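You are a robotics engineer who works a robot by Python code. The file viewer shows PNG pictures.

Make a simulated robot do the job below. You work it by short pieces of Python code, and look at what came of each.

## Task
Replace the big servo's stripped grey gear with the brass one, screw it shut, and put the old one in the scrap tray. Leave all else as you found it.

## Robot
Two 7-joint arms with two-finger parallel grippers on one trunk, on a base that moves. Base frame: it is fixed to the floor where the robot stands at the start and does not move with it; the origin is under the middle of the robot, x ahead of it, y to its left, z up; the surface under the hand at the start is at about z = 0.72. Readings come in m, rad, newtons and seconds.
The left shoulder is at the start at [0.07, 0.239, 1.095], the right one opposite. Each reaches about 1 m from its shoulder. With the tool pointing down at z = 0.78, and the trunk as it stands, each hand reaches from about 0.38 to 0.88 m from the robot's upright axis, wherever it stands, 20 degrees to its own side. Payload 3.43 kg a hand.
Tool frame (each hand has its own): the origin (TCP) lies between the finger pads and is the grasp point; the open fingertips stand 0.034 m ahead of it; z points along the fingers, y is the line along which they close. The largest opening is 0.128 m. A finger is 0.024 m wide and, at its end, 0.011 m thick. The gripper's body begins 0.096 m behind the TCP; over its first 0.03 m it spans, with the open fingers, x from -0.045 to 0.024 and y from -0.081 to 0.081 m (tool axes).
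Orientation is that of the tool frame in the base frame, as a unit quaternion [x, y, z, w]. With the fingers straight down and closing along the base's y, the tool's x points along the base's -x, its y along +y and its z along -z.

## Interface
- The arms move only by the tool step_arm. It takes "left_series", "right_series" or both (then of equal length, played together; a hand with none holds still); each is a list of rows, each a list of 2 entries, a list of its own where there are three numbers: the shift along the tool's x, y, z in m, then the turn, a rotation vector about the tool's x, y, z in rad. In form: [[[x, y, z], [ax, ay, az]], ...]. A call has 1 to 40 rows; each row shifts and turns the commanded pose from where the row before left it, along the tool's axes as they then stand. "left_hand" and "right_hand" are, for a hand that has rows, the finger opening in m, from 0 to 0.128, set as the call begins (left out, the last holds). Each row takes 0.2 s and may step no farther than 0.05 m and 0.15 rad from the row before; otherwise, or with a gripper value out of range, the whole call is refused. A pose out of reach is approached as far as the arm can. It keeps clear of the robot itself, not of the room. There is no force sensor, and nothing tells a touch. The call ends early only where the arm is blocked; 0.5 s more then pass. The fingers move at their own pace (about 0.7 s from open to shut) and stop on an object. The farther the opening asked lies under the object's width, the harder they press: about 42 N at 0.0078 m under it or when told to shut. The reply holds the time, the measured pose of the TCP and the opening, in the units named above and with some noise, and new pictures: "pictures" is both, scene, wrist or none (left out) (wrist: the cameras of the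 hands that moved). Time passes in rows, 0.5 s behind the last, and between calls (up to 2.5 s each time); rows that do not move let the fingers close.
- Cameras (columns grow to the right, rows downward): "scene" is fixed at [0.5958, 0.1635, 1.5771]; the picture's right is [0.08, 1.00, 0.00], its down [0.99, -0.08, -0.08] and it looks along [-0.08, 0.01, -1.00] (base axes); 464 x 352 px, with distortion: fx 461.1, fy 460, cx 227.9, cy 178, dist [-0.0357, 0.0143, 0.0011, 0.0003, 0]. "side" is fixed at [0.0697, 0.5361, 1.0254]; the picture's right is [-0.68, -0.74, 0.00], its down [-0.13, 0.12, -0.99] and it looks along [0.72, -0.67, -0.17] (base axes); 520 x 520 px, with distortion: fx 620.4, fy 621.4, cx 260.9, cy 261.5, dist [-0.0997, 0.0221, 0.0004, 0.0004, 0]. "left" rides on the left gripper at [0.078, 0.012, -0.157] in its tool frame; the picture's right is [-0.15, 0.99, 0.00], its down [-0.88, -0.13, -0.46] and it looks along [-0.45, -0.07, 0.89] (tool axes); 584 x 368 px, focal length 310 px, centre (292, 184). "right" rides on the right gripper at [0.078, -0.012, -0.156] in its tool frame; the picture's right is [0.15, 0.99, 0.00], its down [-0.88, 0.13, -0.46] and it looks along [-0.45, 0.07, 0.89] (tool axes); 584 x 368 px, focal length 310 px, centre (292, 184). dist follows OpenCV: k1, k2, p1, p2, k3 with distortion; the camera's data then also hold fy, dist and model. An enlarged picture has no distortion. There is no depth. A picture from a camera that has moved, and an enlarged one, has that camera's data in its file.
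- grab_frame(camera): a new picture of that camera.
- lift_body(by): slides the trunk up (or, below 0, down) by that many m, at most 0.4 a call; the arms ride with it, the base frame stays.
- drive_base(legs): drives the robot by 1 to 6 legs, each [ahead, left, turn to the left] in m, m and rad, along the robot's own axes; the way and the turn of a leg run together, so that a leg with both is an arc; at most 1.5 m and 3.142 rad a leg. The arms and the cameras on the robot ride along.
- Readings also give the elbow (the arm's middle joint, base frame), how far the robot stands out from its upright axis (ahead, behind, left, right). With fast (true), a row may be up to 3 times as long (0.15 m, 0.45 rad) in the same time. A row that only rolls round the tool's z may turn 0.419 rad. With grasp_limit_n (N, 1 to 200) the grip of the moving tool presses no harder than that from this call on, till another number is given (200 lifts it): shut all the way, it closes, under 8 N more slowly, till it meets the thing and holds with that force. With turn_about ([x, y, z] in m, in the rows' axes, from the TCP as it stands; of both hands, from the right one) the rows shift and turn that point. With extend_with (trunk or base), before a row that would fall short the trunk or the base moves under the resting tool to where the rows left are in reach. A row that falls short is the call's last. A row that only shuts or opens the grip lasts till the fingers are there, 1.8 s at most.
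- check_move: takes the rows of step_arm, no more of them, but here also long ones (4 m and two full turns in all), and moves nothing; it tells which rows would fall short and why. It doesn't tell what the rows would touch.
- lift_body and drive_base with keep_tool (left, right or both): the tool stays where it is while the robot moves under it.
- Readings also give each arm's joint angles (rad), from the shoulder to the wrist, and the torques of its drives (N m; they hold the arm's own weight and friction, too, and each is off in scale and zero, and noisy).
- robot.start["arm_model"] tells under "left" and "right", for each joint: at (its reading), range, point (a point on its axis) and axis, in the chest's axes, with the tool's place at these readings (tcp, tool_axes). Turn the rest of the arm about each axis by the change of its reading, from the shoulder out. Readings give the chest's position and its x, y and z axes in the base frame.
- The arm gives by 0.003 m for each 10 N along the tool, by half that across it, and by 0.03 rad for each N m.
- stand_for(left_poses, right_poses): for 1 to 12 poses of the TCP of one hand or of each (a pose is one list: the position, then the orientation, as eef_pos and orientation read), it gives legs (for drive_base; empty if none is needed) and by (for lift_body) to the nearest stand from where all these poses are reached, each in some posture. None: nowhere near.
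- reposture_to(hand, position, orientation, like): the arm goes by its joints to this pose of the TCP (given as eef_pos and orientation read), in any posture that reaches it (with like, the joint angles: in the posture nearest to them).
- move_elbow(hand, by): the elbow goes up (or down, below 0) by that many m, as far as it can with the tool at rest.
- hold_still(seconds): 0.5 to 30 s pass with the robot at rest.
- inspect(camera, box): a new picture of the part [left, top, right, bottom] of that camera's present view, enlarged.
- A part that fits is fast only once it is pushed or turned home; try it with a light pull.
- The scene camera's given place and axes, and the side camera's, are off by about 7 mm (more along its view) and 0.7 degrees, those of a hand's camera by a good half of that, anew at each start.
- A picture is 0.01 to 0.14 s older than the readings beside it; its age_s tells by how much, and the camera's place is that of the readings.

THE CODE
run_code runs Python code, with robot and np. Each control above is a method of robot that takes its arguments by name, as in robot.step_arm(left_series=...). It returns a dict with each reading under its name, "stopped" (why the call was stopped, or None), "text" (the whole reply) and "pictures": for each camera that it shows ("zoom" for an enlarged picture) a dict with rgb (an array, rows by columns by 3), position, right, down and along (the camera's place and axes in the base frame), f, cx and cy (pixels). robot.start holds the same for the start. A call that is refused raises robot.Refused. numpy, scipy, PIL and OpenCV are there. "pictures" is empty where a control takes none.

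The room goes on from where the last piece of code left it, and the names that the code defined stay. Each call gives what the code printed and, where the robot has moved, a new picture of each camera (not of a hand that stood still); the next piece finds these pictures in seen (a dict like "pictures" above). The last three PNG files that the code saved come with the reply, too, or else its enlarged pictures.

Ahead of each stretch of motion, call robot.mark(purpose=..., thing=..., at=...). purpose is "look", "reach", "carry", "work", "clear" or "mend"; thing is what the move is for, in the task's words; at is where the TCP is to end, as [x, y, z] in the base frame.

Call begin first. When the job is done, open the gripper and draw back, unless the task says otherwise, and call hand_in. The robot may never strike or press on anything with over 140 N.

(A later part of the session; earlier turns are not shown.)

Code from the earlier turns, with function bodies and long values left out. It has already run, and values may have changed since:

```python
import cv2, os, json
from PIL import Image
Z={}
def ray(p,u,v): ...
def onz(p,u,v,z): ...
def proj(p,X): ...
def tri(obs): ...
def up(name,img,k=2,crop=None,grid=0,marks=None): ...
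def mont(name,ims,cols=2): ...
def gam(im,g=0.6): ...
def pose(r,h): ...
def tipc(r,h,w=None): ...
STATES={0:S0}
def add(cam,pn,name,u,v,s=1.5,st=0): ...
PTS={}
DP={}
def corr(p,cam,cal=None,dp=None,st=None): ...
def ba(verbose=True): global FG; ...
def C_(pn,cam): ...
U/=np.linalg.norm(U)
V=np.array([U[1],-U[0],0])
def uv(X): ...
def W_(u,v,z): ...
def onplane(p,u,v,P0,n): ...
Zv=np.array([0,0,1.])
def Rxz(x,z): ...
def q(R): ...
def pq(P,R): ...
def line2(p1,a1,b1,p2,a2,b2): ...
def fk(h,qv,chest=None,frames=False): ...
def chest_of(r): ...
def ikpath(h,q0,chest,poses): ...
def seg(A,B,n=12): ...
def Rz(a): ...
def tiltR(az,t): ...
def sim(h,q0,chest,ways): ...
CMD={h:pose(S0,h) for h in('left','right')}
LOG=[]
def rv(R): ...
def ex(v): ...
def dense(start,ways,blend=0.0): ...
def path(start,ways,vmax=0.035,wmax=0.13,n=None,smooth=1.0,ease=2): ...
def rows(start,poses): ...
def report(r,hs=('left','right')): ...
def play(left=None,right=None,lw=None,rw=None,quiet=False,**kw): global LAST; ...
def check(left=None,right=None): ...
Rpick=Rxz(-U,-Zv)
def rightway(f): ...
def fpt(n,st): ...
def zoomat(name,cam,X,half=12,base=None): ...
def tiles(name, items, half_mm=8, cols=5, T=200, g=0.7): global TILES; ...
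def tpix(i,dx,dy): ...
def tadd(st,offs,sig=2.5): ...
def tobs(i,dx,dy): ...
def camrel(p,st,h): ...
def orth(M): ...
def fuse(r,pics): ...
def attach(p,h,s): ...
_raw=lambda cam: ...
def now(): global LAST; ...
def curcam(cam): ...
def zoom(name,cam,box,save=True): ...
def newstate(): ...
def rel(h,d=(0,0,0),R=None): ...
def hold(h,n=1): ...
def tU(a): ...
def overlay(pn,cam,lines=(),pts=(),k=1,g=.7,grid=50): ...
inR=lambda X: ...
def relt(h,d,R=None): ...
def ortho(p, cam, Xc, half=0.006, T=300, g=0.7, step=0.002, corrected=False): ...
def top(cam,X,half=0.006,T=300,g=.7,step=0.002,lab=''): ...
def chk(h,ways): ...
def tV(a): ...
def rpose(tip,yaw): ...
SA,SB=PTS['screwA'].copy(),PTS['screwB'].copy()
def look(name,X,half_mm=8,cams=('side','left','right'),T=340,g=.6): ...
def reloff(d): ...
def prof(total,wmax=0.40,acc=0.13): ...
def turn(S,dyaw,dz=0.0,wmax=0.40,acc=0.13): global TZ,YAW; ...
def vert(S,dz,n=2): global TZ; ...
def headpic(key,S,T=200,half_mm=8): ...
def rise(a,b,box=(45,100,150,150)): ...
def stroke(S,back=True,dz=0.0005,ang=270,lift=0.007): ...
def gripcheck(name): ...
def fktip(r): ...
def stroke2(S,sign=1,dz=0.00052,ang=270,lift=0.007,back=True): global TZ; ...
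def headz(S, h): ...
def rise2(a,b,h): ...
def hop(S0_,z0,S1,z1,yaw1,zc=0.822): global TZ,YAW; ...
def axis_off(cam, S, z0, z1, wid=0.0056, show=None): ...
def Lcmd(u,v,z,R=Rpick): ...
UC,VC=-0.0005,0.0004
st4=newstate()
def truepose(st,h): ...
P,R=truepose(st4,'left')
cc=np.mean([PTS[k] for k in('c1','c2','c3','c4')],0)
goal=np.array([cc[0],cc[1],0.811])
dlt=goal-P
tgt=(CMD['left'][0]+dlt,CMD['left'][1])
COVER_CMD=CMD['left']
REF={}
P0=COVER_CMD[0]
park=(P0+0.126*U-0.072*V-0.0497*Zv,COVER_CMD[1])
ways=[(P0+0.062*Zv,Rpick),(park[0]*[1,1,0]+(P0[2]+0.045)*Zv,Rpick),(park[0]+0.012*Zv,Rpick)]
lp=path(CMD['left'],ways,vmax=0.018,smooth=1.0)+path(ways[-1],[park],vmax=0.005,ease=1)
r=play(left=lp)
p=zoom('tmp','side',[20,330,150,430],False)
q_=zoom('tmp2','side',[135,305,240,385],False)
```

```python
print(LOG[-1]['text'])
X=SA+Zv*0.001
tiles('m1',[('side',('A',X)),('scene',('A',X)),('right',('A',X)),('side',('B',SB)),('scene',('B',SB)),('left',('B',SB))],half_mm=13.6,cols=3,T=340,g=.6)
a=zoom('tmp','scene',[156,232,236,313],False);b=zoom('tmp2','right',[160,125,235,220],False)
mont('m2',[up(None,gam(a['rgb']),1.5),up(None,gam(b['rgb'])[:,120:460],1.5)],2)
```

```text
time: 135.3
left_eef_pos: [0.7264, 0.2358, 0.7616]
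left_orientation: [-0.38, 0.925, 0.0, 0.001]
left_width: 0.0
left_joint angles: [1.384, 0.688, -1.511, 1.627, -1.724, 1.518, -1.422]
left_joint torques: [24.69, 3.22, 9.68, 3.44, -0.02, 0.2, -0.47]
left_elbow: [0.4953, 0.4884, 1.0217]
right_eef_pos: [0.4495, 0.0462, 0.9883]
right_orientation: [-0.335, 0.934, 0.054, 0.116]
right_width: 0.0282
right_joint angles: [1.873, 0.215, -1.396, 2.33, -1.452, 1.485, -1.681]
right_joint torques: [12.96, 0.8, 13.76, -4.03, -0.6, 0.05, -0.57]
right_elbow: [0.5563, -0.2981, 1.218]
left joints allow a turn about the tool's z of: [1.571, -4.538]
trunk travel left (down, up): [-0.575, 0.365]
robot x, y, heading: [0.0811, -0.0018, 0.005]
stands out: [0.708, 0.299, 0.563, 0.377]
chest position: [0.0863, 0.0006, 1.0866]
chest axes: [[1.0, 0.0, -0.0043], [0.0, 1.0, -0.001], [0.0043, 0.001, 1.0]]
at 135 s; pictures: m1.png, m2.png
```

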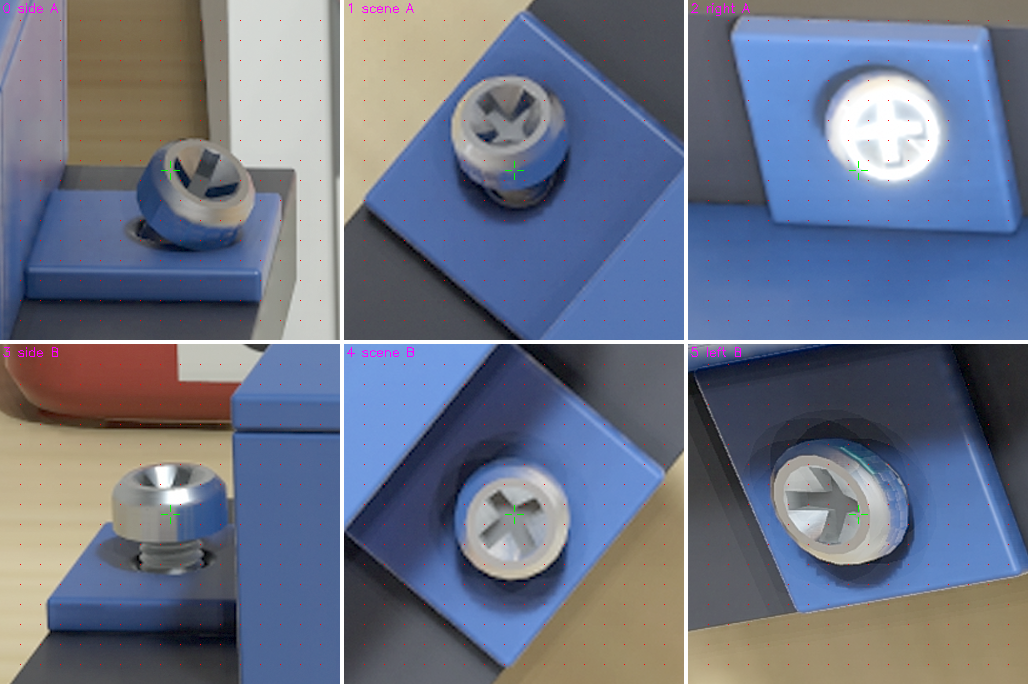

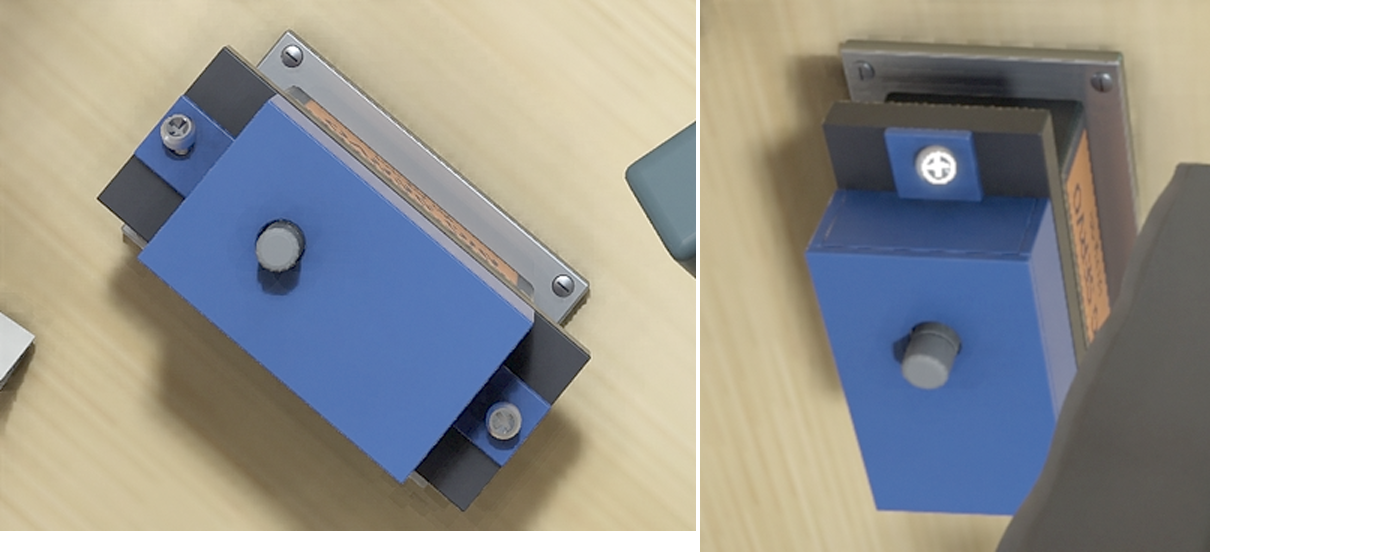

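```python
Xa=SA+Zv*0.001
bases={c:curcam(c) for c in('side','scene','right')}
PZ={}
for c in bases:
    b=corr(bases[c],c);dist=(Xa-b['position'])@b['along'];PZ[c]=zoomat('pz'+c,c,Xa,max(6,0.011/dist*b['f']),bases[c])
TT=340
top_c,res=tri([tobs(0,208-170,175-170),tobs(1,163-170,118-170)]);print('top centre',(uv(top_c)-uv(SA))*1000,res)
print('right',(uv(onz(*tobs(2,200-170,128-170),top_c[2]))-uv(SA))*1000)
def circ(c,a,r,n=48):
    e1=np.cross(a,[0.3,0.5,0.1]);e1/=np.linalg.norm(e1);e2=np.cross(a,e1);t=np.linspace(0,2*np.pi,n+1)
    return c+r*(np.outer(np.cos(t),e1)+np.outer(np.sin(t),e2))
def drawscrew(p,cam,c,a,k=1,extra=()):
    q_=corr(p,cam);im=up(None,gam(p['rgb']),k)
    for cc_,r_,col in[(circ(c,a,0.0034),0,(0,255,0)),(circ(c-a*0.0013,a,0.00465),0,(255,255,0)),(circ(c-a*0.004,a,0.00465),0,(255,255,0)),(circ(c-a*0.0102,a,0.0025),0,(255,0,255))]+[(x,0,(255,0,0)) for x in extra]:
        pts=np.array([(proj(q_,x)+.5)*k-.5 for x in cc_]);cv2.polylines(im,[(pts*16).round().astype(np.int32)],False,col,1,cv2.LINE_AA,4)
    return im
def axdir(th,az): return Zv*np.cos(th)+np.sin(th)*(-U*np.cos(az)-V*np.sin(az))
a=axdir(np.radians(39),np.radians(35))
hole=circ(SA-Zv*0.004,Zv,0.003)
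mont('m1',[cv2.resize(drawscrew(PZ[c],c,top_c,a,1,[hole]),None,fx=400/PZ[c]['rgb'].shape[0],fy=400/PZ[c]['rgb'].shape[0]) for c in('side','scene')],2)
```

```text
top centre [-3.2 -2.9  1.5] [0.00011336368740312394, 0.00011336368740312378]
right [-4.7 -3.3  1.5]
at 135 s; pictures: m1.png
```

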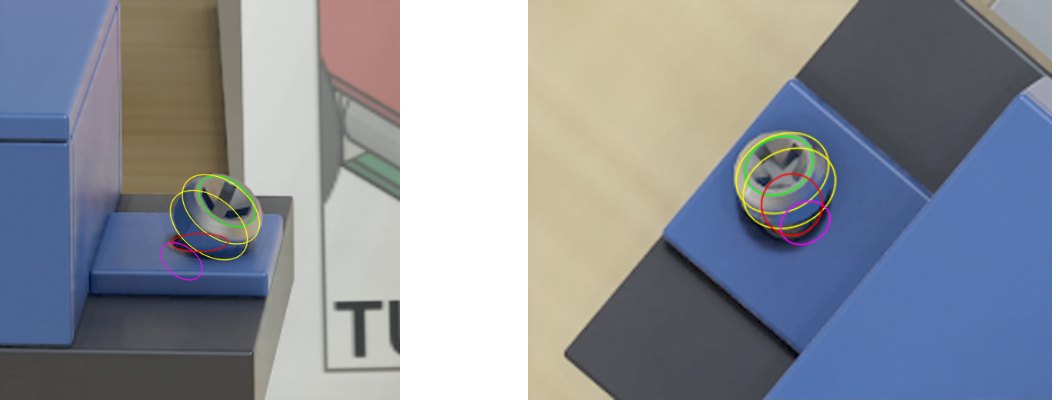

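```python
def crop_at(im,p,cam,X,k,T=400):
    c=(proj(corr(p,cam),X)+.5)*k-.5;M=np.array([[1,0,c[0]-T/2],[0,1,c[1]-T/2]])
    return cv2.warpAffine(im,M,(T,T),flags=cv2.INTER_LINEAR|cv2.WARP_INVERSE_MAP)
def kfor(p,cam,X,mmpx=0.04):
    c=corr(p,cam);return (X-c['position'])@c['along']/p['f']*1000/mmpx
def showscrew(c_,a,cams=('side','scene'),X=None):
    X=c_-a*0.003 if X is None else X;o=[]
    for c in cams:
        k=kfor(PZ[c],c,X);o+=[crop_at(drawscrew(PZ[c],c,c_,a,k,[hole]),PZ[c],c,X,k)]
    return o
a=axdir(np.radians(35),np.radians(45))
X=top_c-a*0.003
raw=[crop_at(up(None,gam(PZ[c]['rgb']),kfor(PZ[c],c,X)),PZ[c],c,X,kfor(PZ[c],c,X)) for c in('side','scene')]
mont('m1',showscrew(top_c,a)+raw,2)
```

```text
at 135 s; pictures: m1.png
```

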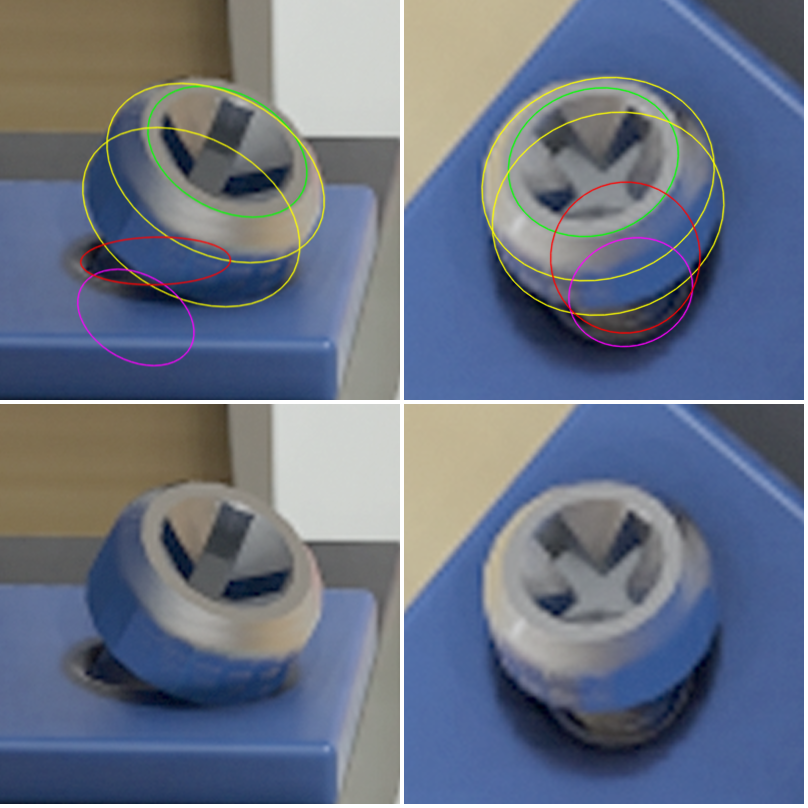

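```python
robot.mark(purpose='mend',thing='servo cover',at=W_(UC,VC,0.809).tolist())
P0=COVER_CMD[0]+0.0005*V
ways=[(CMD['left'][0]*[1,1,0]+0.865*Zv,Rpick),(P0*[1,1,0]+0.868*Zv,Rpick),(P0+0.032*Zv,Rpick)]
r=play(left=path(CMD['left'],ways,vmax=0.03,smooth=1.0),lw=0.075)
def ltiles(name,extra=()):
    tiles(name,[('left',n) for n in ['c1','c4','shaft','base1']]+[('side',('F','left',1,1)),('side',('F','left',1,-1)),('right',('F','left',1,-1)),('right','shaft')]+list(extra),cols=4)
st5=newstate();ltiles('m1')
```

```text
t 138.2 stopped None chest z 1.1008
left uvz [-0.0022  0.0007  0.8437] err mm [-1.2  2.8  3.2] rot mrad [ 1.8  0.8 -5.7] w 0.0754 elbow [ 0.12 -0.32  1.06]
   q [1.47, 0.466, -1.477, 1.724, -1.656, 1.632, -1.11] tau [25.81, 1.47, 9.66, 2.42, 0.01, 0.09, -0.51]
at 138 s; pictures: scene, left, side, m1.png
```

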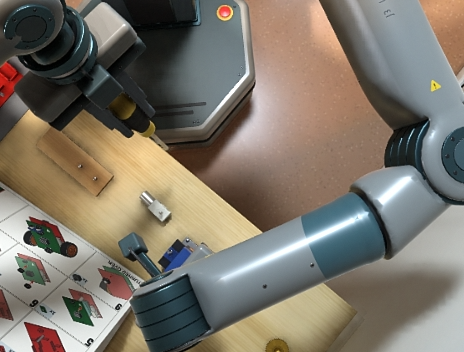

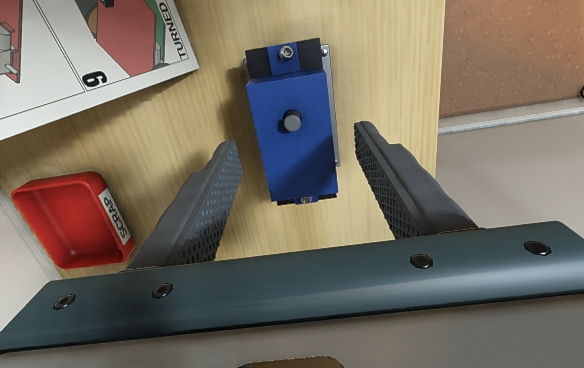

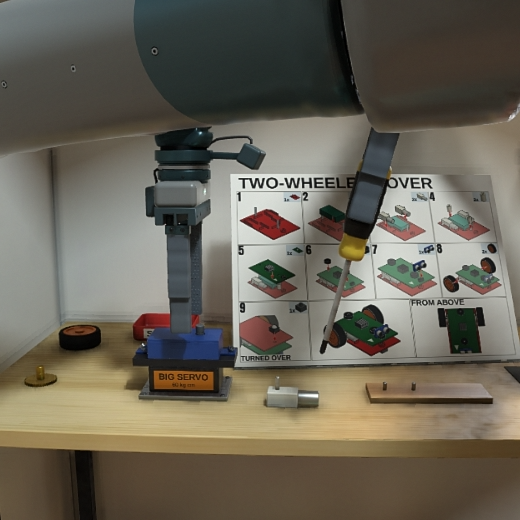

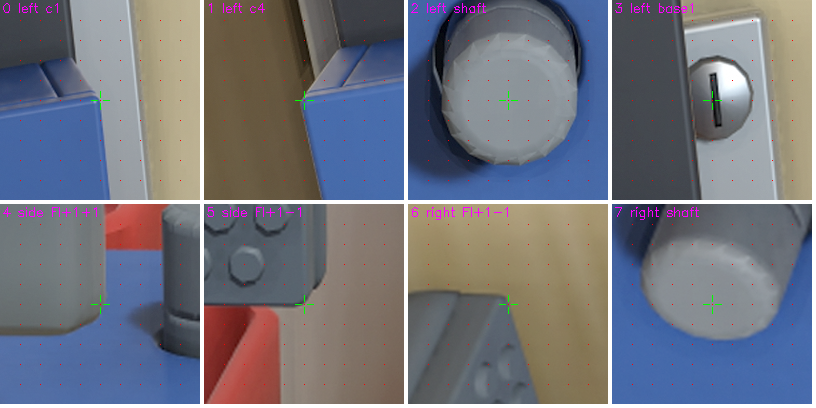

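```python
tadd(st5,{0:(-1,-4),1:(2,-2),2:(1,4),3:(5,0),4:(3,0),5:(0,0),6:(-3,-7),7:(-2,-8)})
ba(False);P,R=truepose(st5,'left');print(uv(P))
dlt=W_(-0.0007,0.0006,0.8085)-P
tgt=(CMD['left'][0]+dlt,Rz(0.004)@CMD['left'][1])
r=play(left=path(CMD['left'],[(tgt[0]+Zv*0.02,tgt[1]),tgt],vmax=0.018),quiet=True)
r=play(left=hold('left'),lw=0.0,grasp_limit_n=30)
COVER_CMD=CMD['left'];COVER_POSE=pose(now(),'left');print(uv(COVER_POSE[0]))
REF['covL']=zoom('cl','left',[215,20,365,240],False);REF['covS']=zoom('cs','side',[128,310,240,405],False)
robot.mark(purpose='carry',thing='servo cover',at=W_(0.125,-0.072,0.759).tolist())
r=play(left=path(CMD['left'],[rel('left',(0.0005,0,0.011))],vmax=0.004,ease=1))
def covlook(name='m1'):
    p=zoom('tmp','side',[128,295,240,385],False);q_=zoom('tmp2','left',[250,25,330,160],False)
    mont(name,[up(None,gam(p['rgb'],.5)[60:460],1.6),up(None,gam(q_['rgb'])[:,180:400],1.74)],2)
covlook()
```

```text
[-0.0025  0.0004  0.8433]
t 140.9 stopped None chest z 1.1008
left uvz [ 0.0009 -0.0001  0.8078] err mm [0.  1.8 2.1] rot mrad [-2.9 -3.4 -3.4] w 0.0513 elbow [ 0.11 -0.32  1.04]
   q [1.421, 0.469, -1.499, 1.71, -1.707, 1.588, -1.119] tau [25.58, 2.91, 9.44, 3.39, -0.17, 0.5, -0.39]
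[0.0009 0.0002 0.8078]
t 142.3 stopped None chest z 1.1009
left uvz [ 0.0024 -0.0015  0.8192] err mm [1.1 0.4 2.5] rot mrad [-3.7 -1.5  1.1] w 0.0513 elbow [ 0.12 -0.32  1.05]
   q [1.436, 0.471, -1.491, 1.714, -1.693, 1.602, -1.117] tau [25.28, 1.4, 9.97, 3.37, 0.11, 0.25, -0.52]
at 142 s; pictures: scene, left, side, m1.png
```

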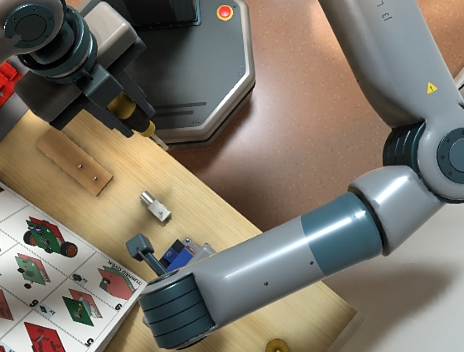

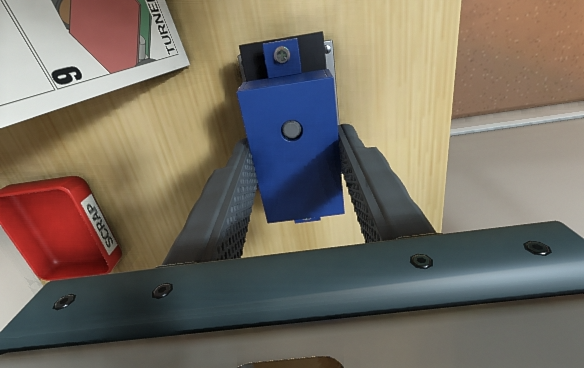

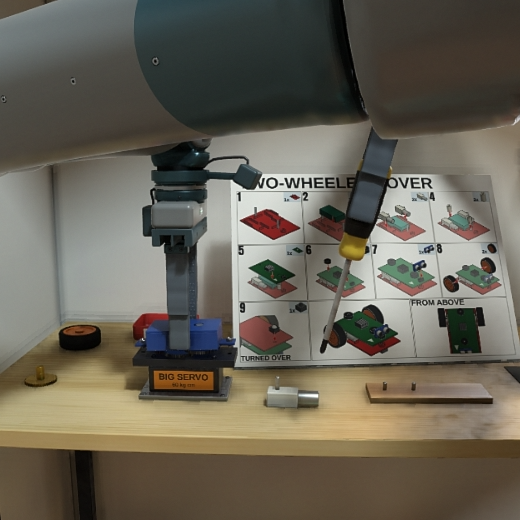

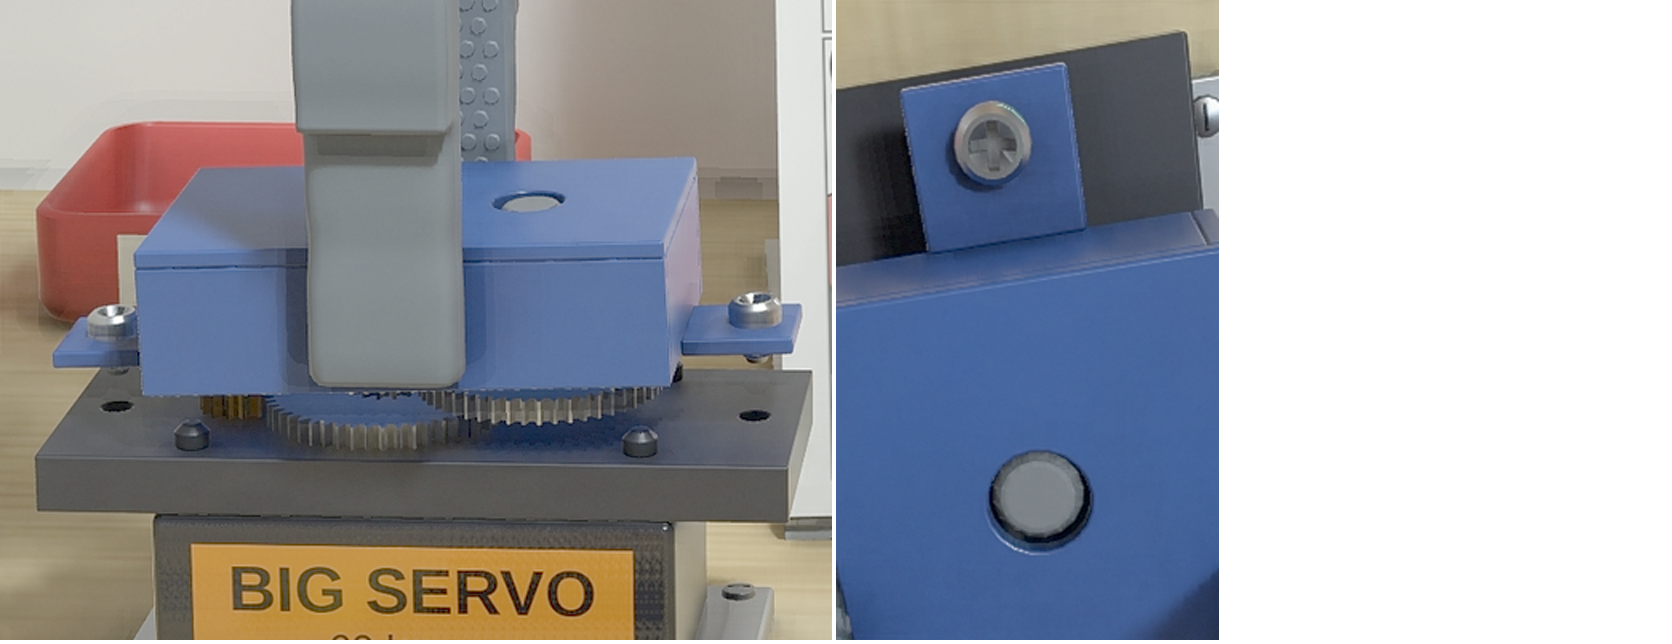

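```python
a=zoom('tmp','side',[128,310,240,405],False);b=zoom('tmp2','left',[215,20,365,240],False);c=zoom('tmp3','right',[160,115,235,220],False)
mont('m1',[gam(REF['covS']['rgb'],.5)[60:340],gam(a['rgb'],.5)[60:340]],1)
mont('m2',[up(None,gam(REF['covL']['rgb'])[:,180:400],1.5),up(None,gam(b['rgb'])[:,180:400],1.5),up(None,gam(c['rgb'],.5)[:,150:430],1.5)],3)
```

```text
at 142 s; pictures: m1.png, m2.png
```

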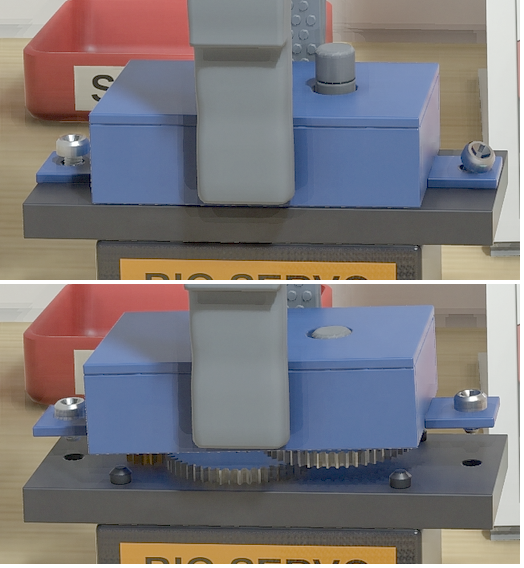

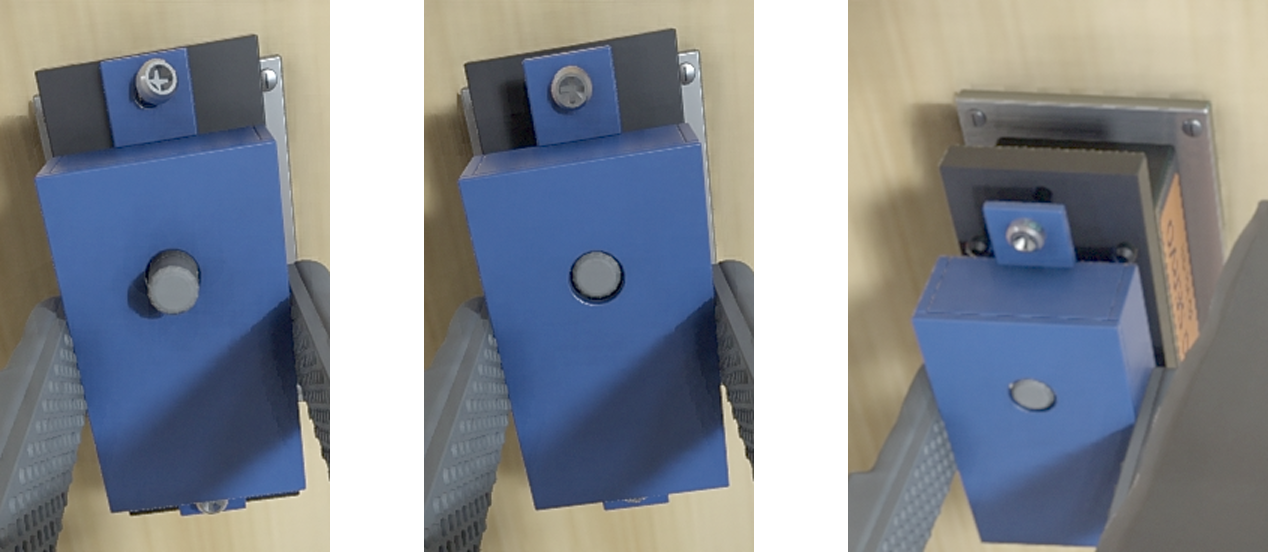

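```python
r=play(left=path(CMD['left'],[rel('left',(-0.0010,0.0010,0.002)),rel('left',(-0.0010,0.0010,0.011))],vmax=0.004,ease=1,smooth=0))
covlook()
```

```text
t 143.6 stopped None chest z 1.1008
left uvz [0.0002 0.0014 0.8284] err mm [-0.1  2.3  0.7] rot mrad [-2.6  1.1  1.1] w 0.0513 elbow [ 0.12 -0.32  1.05]
   q [1.45, 0.468, -1.484, 1.717, -1.677, 1.616, -1.112] tau [25.93, 1.6, 9.99, 3.78, 0.16, 0.24, -0.4]
at 144 s; pictures: scene, left, side, m1.png
```

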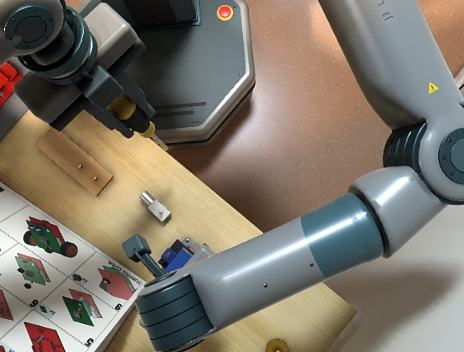

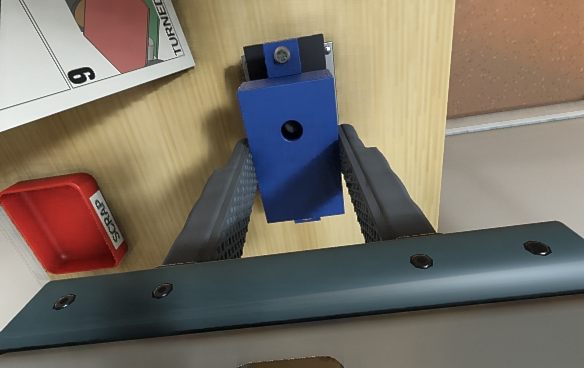

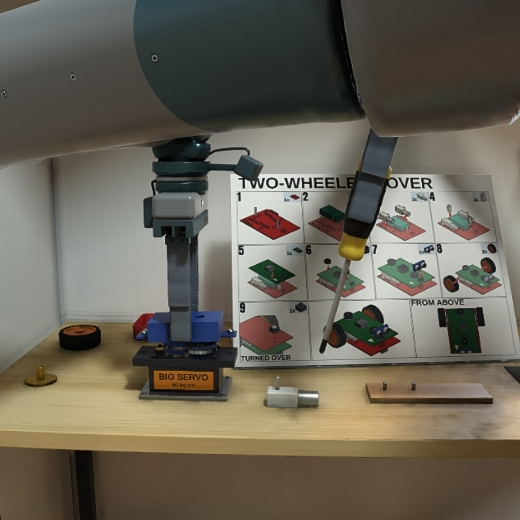

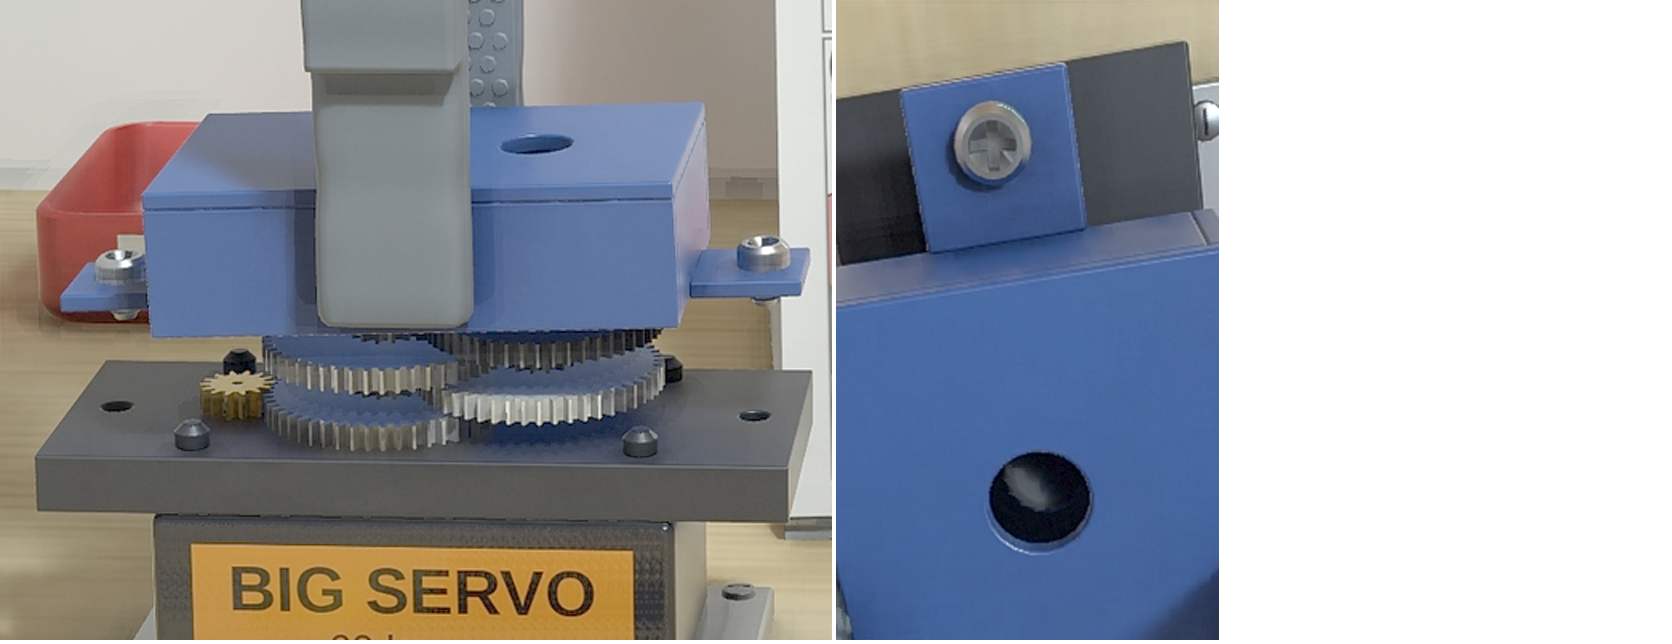

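```python
r=play(left=path(CMD['left'],[rel('left',(0,0,0.033))],vmax=0.009,ease=1),quiet=True)
print(r['left_width'])
if r['left_width']>0.05:
    P0=COVER_CMD[0];Rl=tU(np.radians(2.1))@COVER_CMD[1]
    park=(P0+0.126*U-0.072*V-0.0475*Zv,Rl)
    ways=[(park[0]*[1,1,0]+(P0[2]+0.05)*Zv,Rl),(park[0]+0.008*Zv,Rl)]
    lp=path(CMD['left'],ways,vmax=0.018,smooth=1.5)+path(ways[-1],[park],vmax=0.003,ease=1)
    r=play(left=lp)
p=zoom('tmp','side',[5,345,135,435],False);q_=zoom('gearsS','side',[150,310,230,375],False);s_=zoom('gearsT','scene',[165,240,228,305],False)
Image.fromarray(up(None,gam(p['rgb'])[80:440],2)).save('m1.png')
mont('m2',[gam(q_['rgb']),up(None,gam(s_['rgb']),1.47)],2)
```

```text
0.0513
t 149.4 stopped None chest z 1.1002
left uvz [ 0.1278 -0.0703  0.7605] err mm [0.9 3.6 2.3] rot mrad [ 0.9 -1.9 -3.4] w 0.0513 elbow [ 0.14 -0.41  1.03]
   q [1.353, 0.681, -1.506, 1.634, -1.789, 1.511, -1.4] tau [24.42, 2.74, 9.84, 3.33, -0.15, 0.28, -0.37]
at 149 s; pictures: scene, left, side, m1.png, m2.png
```

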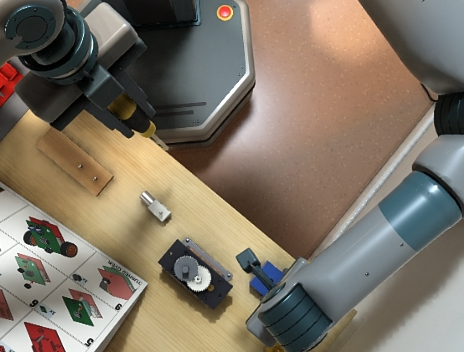

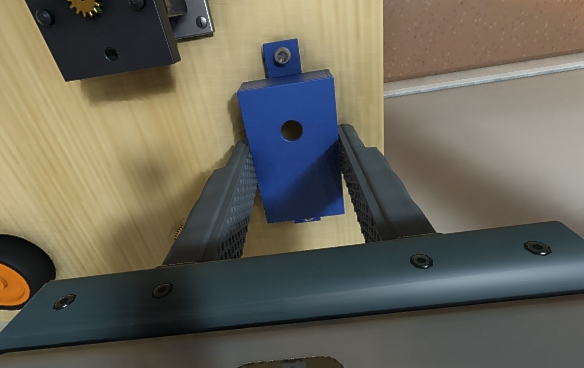

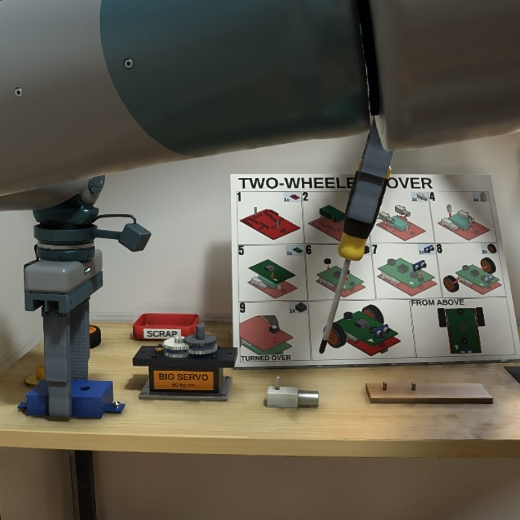

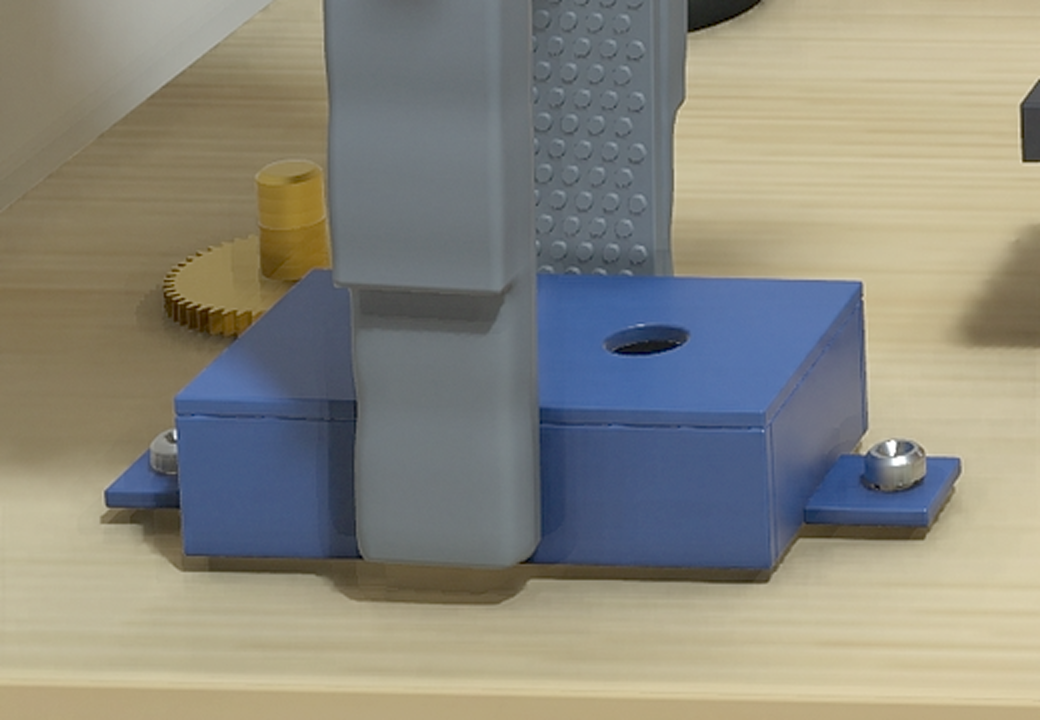

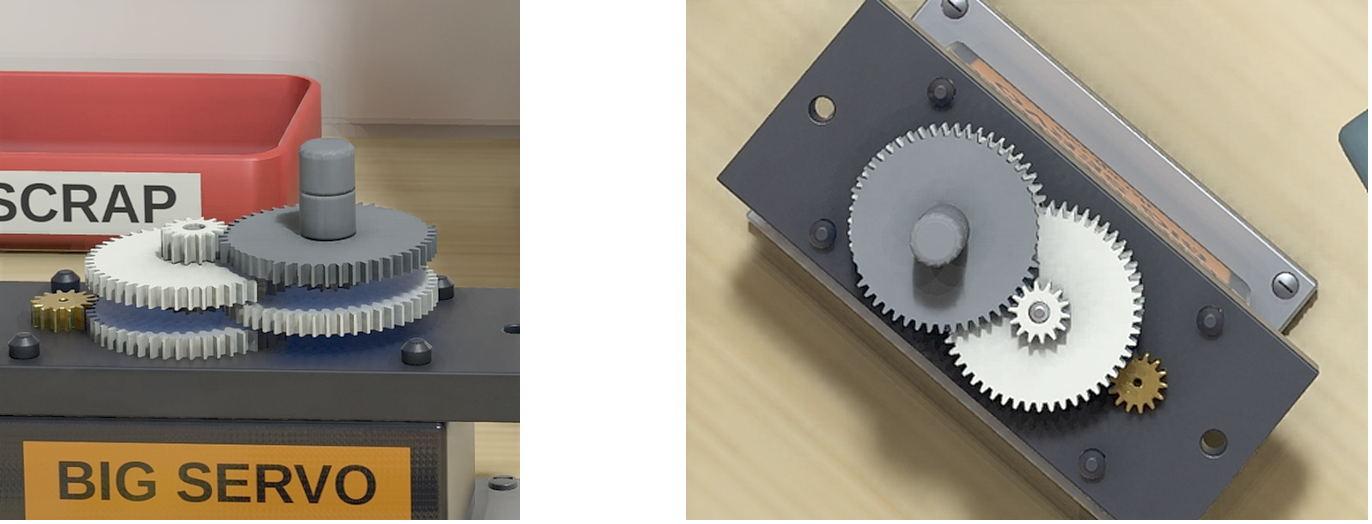

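```python
r=play(left=path(CMD['left'],[rel('left',(0,0,-0.0027))],vmax=0.002,ease=1))
PARK_CMD=CMD['left'];PARK_POSE=pose(now(),'left');print(uv(PARK_POSE[0]))
p=zoom('tmp','side',[5,345,135,435],False)
Image.fromarray(up(None,gam(p['rgb'])[240:400],2)).save('m1.png')
SH=PTS['shaft'].copy()
ZG=0.7895
mont('m2',[top('scene',W_(-0.009,0.0004,ZG),half=0.035,T=700,step=0.005),ortho(Z['i'],'scene',PTS['brass']*[1,1,0]+Zv*0.7245,half=0.025,T=500,step=0.005)],2)
```

```text
t 150.3 stopped None chest z 1.1002
left uvz [ 0.1264 -0.0704  0.758 ] err mm [-0.5  3.5  2.5] rot mrad [-1.  -2.6 -3.4] w 0.0513 elbow [ 0.14 -0.41  1.02]
   q [1.349, 0.681, -1.506, 1.632, -1.791, 1.508, -1.4] tau [24.24, 2.56, 9.55, 3.97, -0.02, 0.16, -0.36]
[ 0.127  -0.0703  0.7583]
at 150 s; pictures: scene, side, m1.png, m2.png
```

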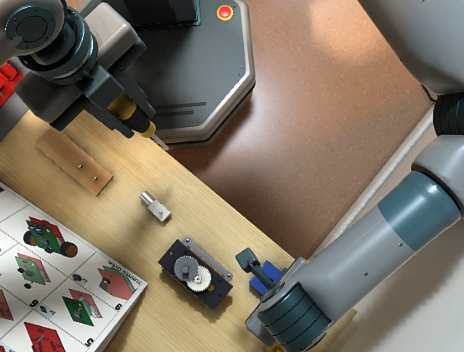

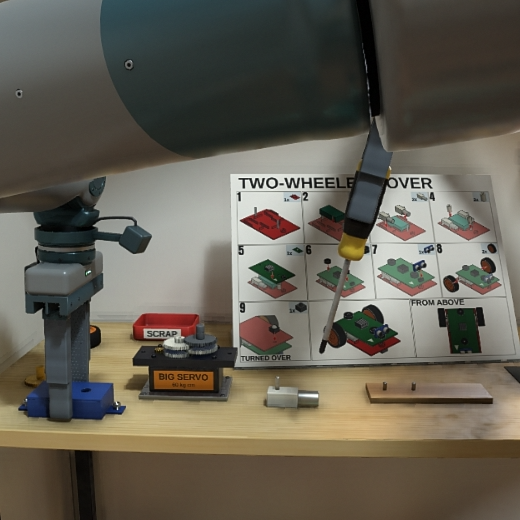

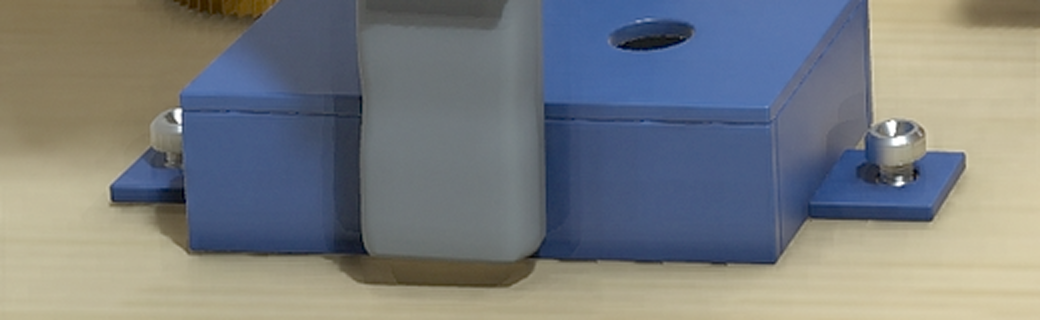

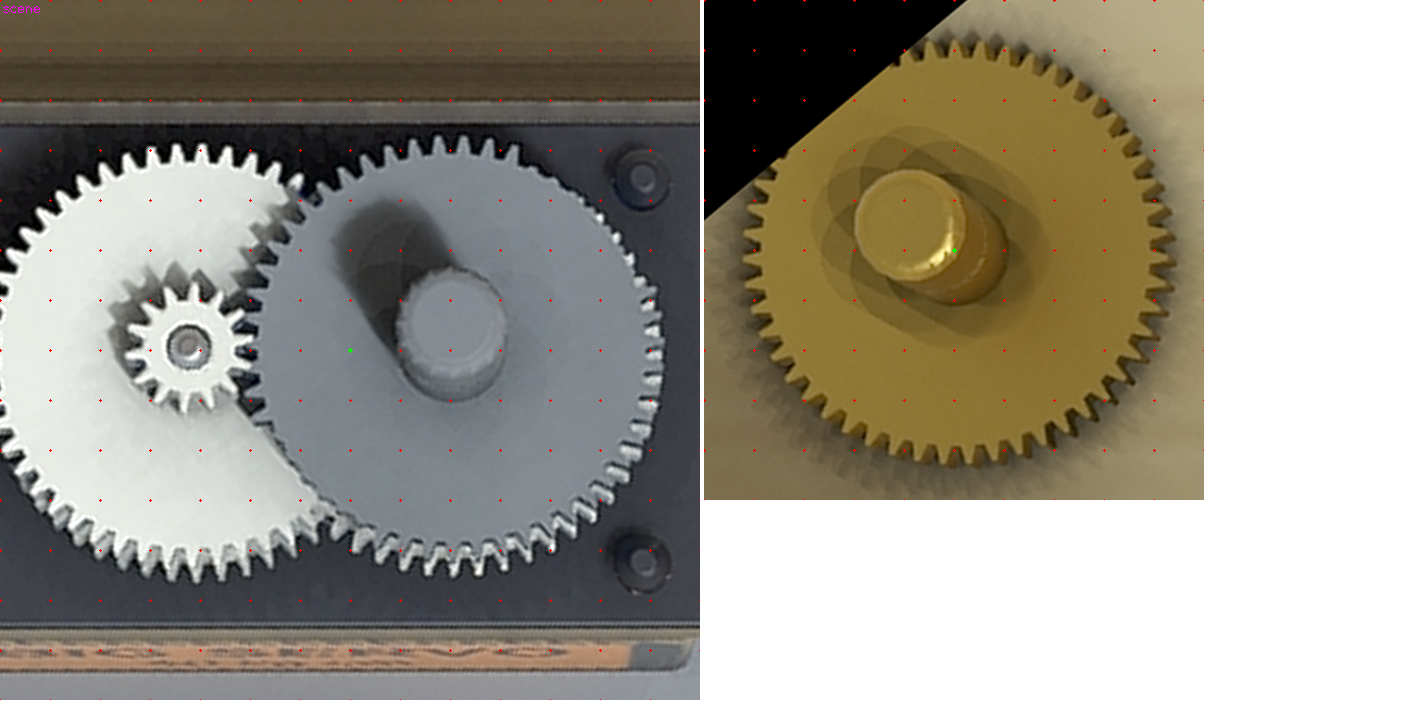

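```python
LB=np.array([0.0,0.0027,0.0025])
RL=COVER_CMD[1]
pre=Lcmd(-0.019,0.0004,0.848,RL)
robot.mark(purpose='reach',thing='stripped grey gear',at=W_(-0.019,0.0004,0.827).tolist())
P0=CMD['left'][0]
lp=hold('left',2)+path(CMD['left'],[(P0+0.04*Zv,CMD['left'][1]),(P0*[1,1,0]+0.86*Zv-0.02*U+0.01*V,RL),(pre[0]+0.02*Zv,RL),pre],vmax=0.03,smooth=1.0)
r=play(left=lp,lw=0.068)
st6=newstate()
tiles('m1',[('left',n) for n in ['shaft','base1','fl1','fl4']]+[('side',('F','left',1,1)),('side',('F','left',1,-1)),('side','shaft'),('right',('F','left',1,-1)),('right','shaft'),('right','fl1')],cols=5)
```

```text
t 153.6 stopped None chest z 1.1006
left uvz [-0.0186 -0.0012  0.8471] err mm [0.4 1.1 1.6] rot mrad [ 0.5 -6.3 -0.7] w 0.0683 elbow [ 0.12 -0.31  1.06]
   q [1.468, 0.454, -1.466, 1.763, -1.658, 1.646, -1.054] tau [24.87, 1.61, 9.87, 3.01, -0.12, 0.08, -0.42]
at 154 s; pictures: scene, left, side, m1.png
```

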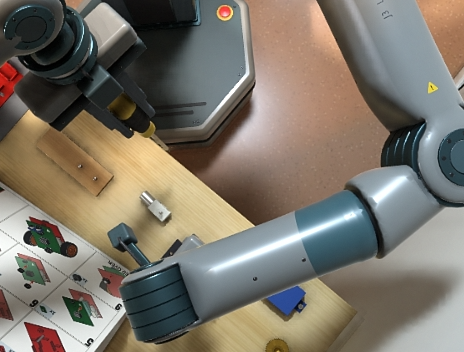

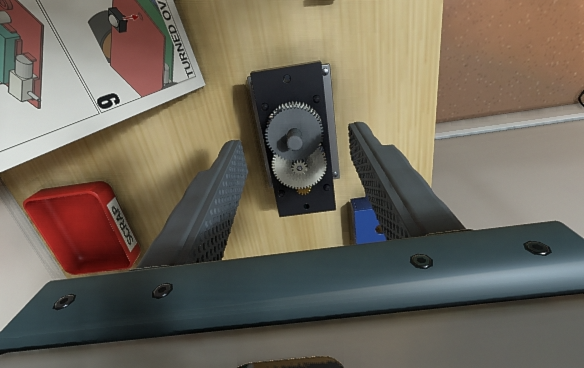

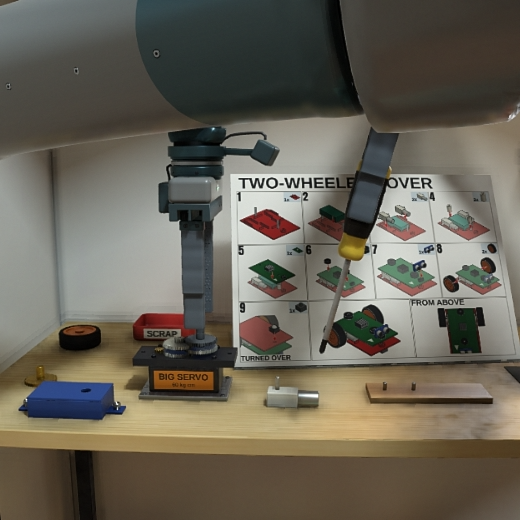

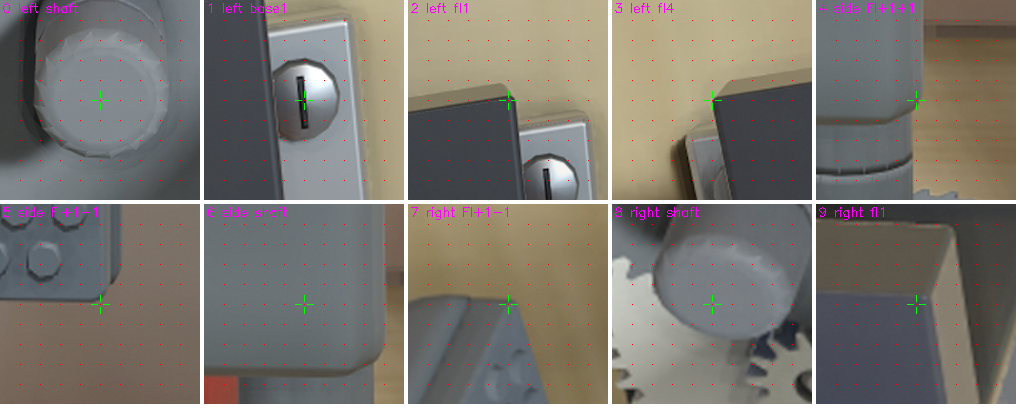

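```python
tadd(st6,{0:(1,-2),1:(-2,2),2:(8,-2),3:(2,-2),4:(6,-4),5:(4,-3),7:(3,-2),8:(5,-12),9:(16,-7)})
ba(False);P,R=truepose(st6,'left');print(uv(P),uv(PTS['shaft']),rv(R@Rpick.T)*1000)
SH=PTS['shaft'].copy()
dlt=SH*[1,1,0]+0.827*Zv-P
tgt=(CMD['left'][0]+dlt,CMD['left'][1])
r=play(left=path(CMD['left'],[(tgt[0]+Zv*0.012,tgt[1]),tgt],vmax=0.010),lw=0.024,quiet=True)
r=play(left=hold('left'),lw=0.0,grasp_limit_n=30)
GEAR_CMD=CMD['left'];GEAR_POSE=pose(now(),'left');print(uv(GEAR_POSE[0]))
BOXL=[250,70,340,190];BOXS=[165,315,225,365];BOXR=[175,150,225,205]
REF['gL']=zoom('gl','left',BOXL,False);REF['gS']=zoom('gs','side',BOXS,False);REF['gR']=zoom('gr','right',BOXR,False)
mont('m1',[gam(REF['gS']['rgb'])[60:428],gam(REF['gL']['rgb'])[:,130:450],gam(REF['gR']['rgb'])[:,110:480]],3)
```

```text
[-0.0182 -0.0007  0.8479] [-0.019   0.0005  0.8065] [-0.7041 -4.9035  3.5019]
t 156.2 stopped None chest z 1.1007
left uvz [-0.0189  0.0014  0.8271] err mm [0.8 2.5 2.5] rot mrad [-3.7 -1.5 -3.4] w 0.0104 elbow [ 0.11 -0.32  1.05]
   q [1.438, 0.452, -1.48, 1.752, -1.686, 1.621, -1.061] tau [25.8, 0.44, 9.86, 2.92, -0.02, 0.15, -0.53]
[-0.0187  0.0014  0.8273]
at 156 s; pictures: scene, left, side, m1.png
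```

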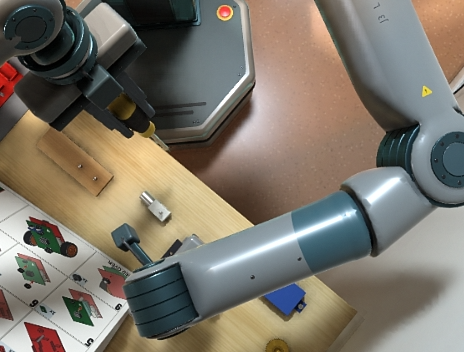

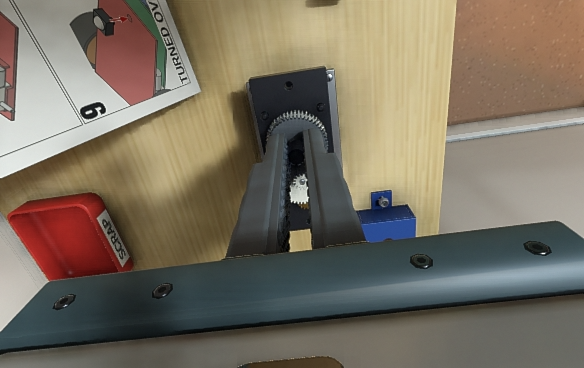

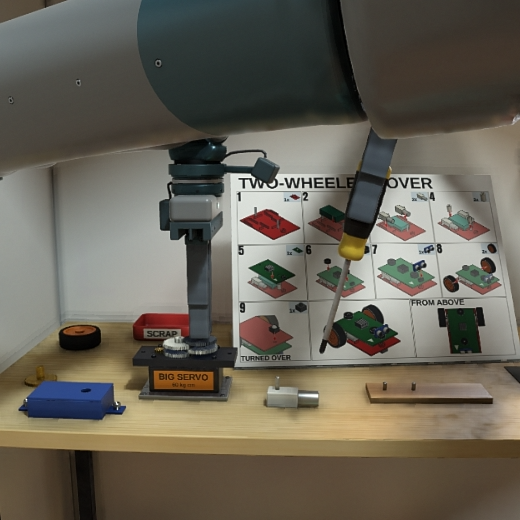

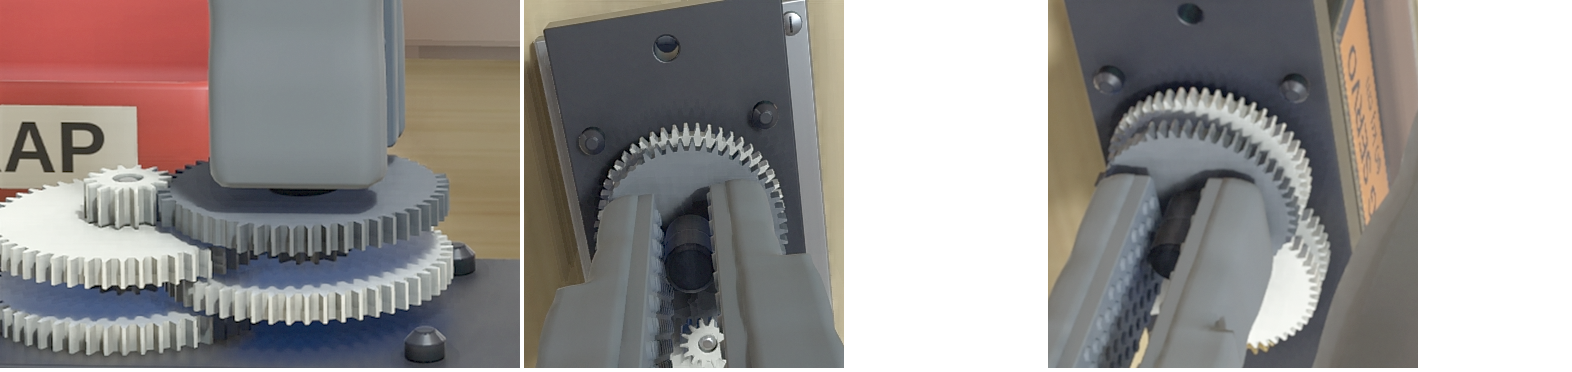

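```python
robot.mark(purpose='carry',thing='stripped grey gear',at=W_(0.07,0.235,0.775).tolist())
r=play(left=path(CMD['left'],[rel('left',(0,-0.0003,0.016))],vmax=0.004,ease=1))
def gearlook(name='m1',box=[160,310,225,365]):
    a=zoom('ga','side',box,False);b=zoom('gb','left',BOXL,False);c=zoom('gc','right',BOXR,False)
    mont(name,[gam(a['rgb'])[80:448],gam(b['rgb'])[:,130:450],gam(c['rgb'])[:,110:480]],3)
gearlook()
```

```text
t 158.0 stopped None chest z 1.1007
left uvz [-0.019   0.0003  0.8434] err mm [0.7 1.8 2.8] rot mrad [ 0.   0.  -3.4] w 0.0104 elbow [ 0.11 -0.31  1.06]
   q [1.461, 0.45, -1.468, 1.758, -1.665, 1.641, -1.056] tau [24.89, 1.06, 9.85, 3.07, 0.07, 0.13, -0.36]
at 158 s; pictures: scene, left, side, m1.png
```

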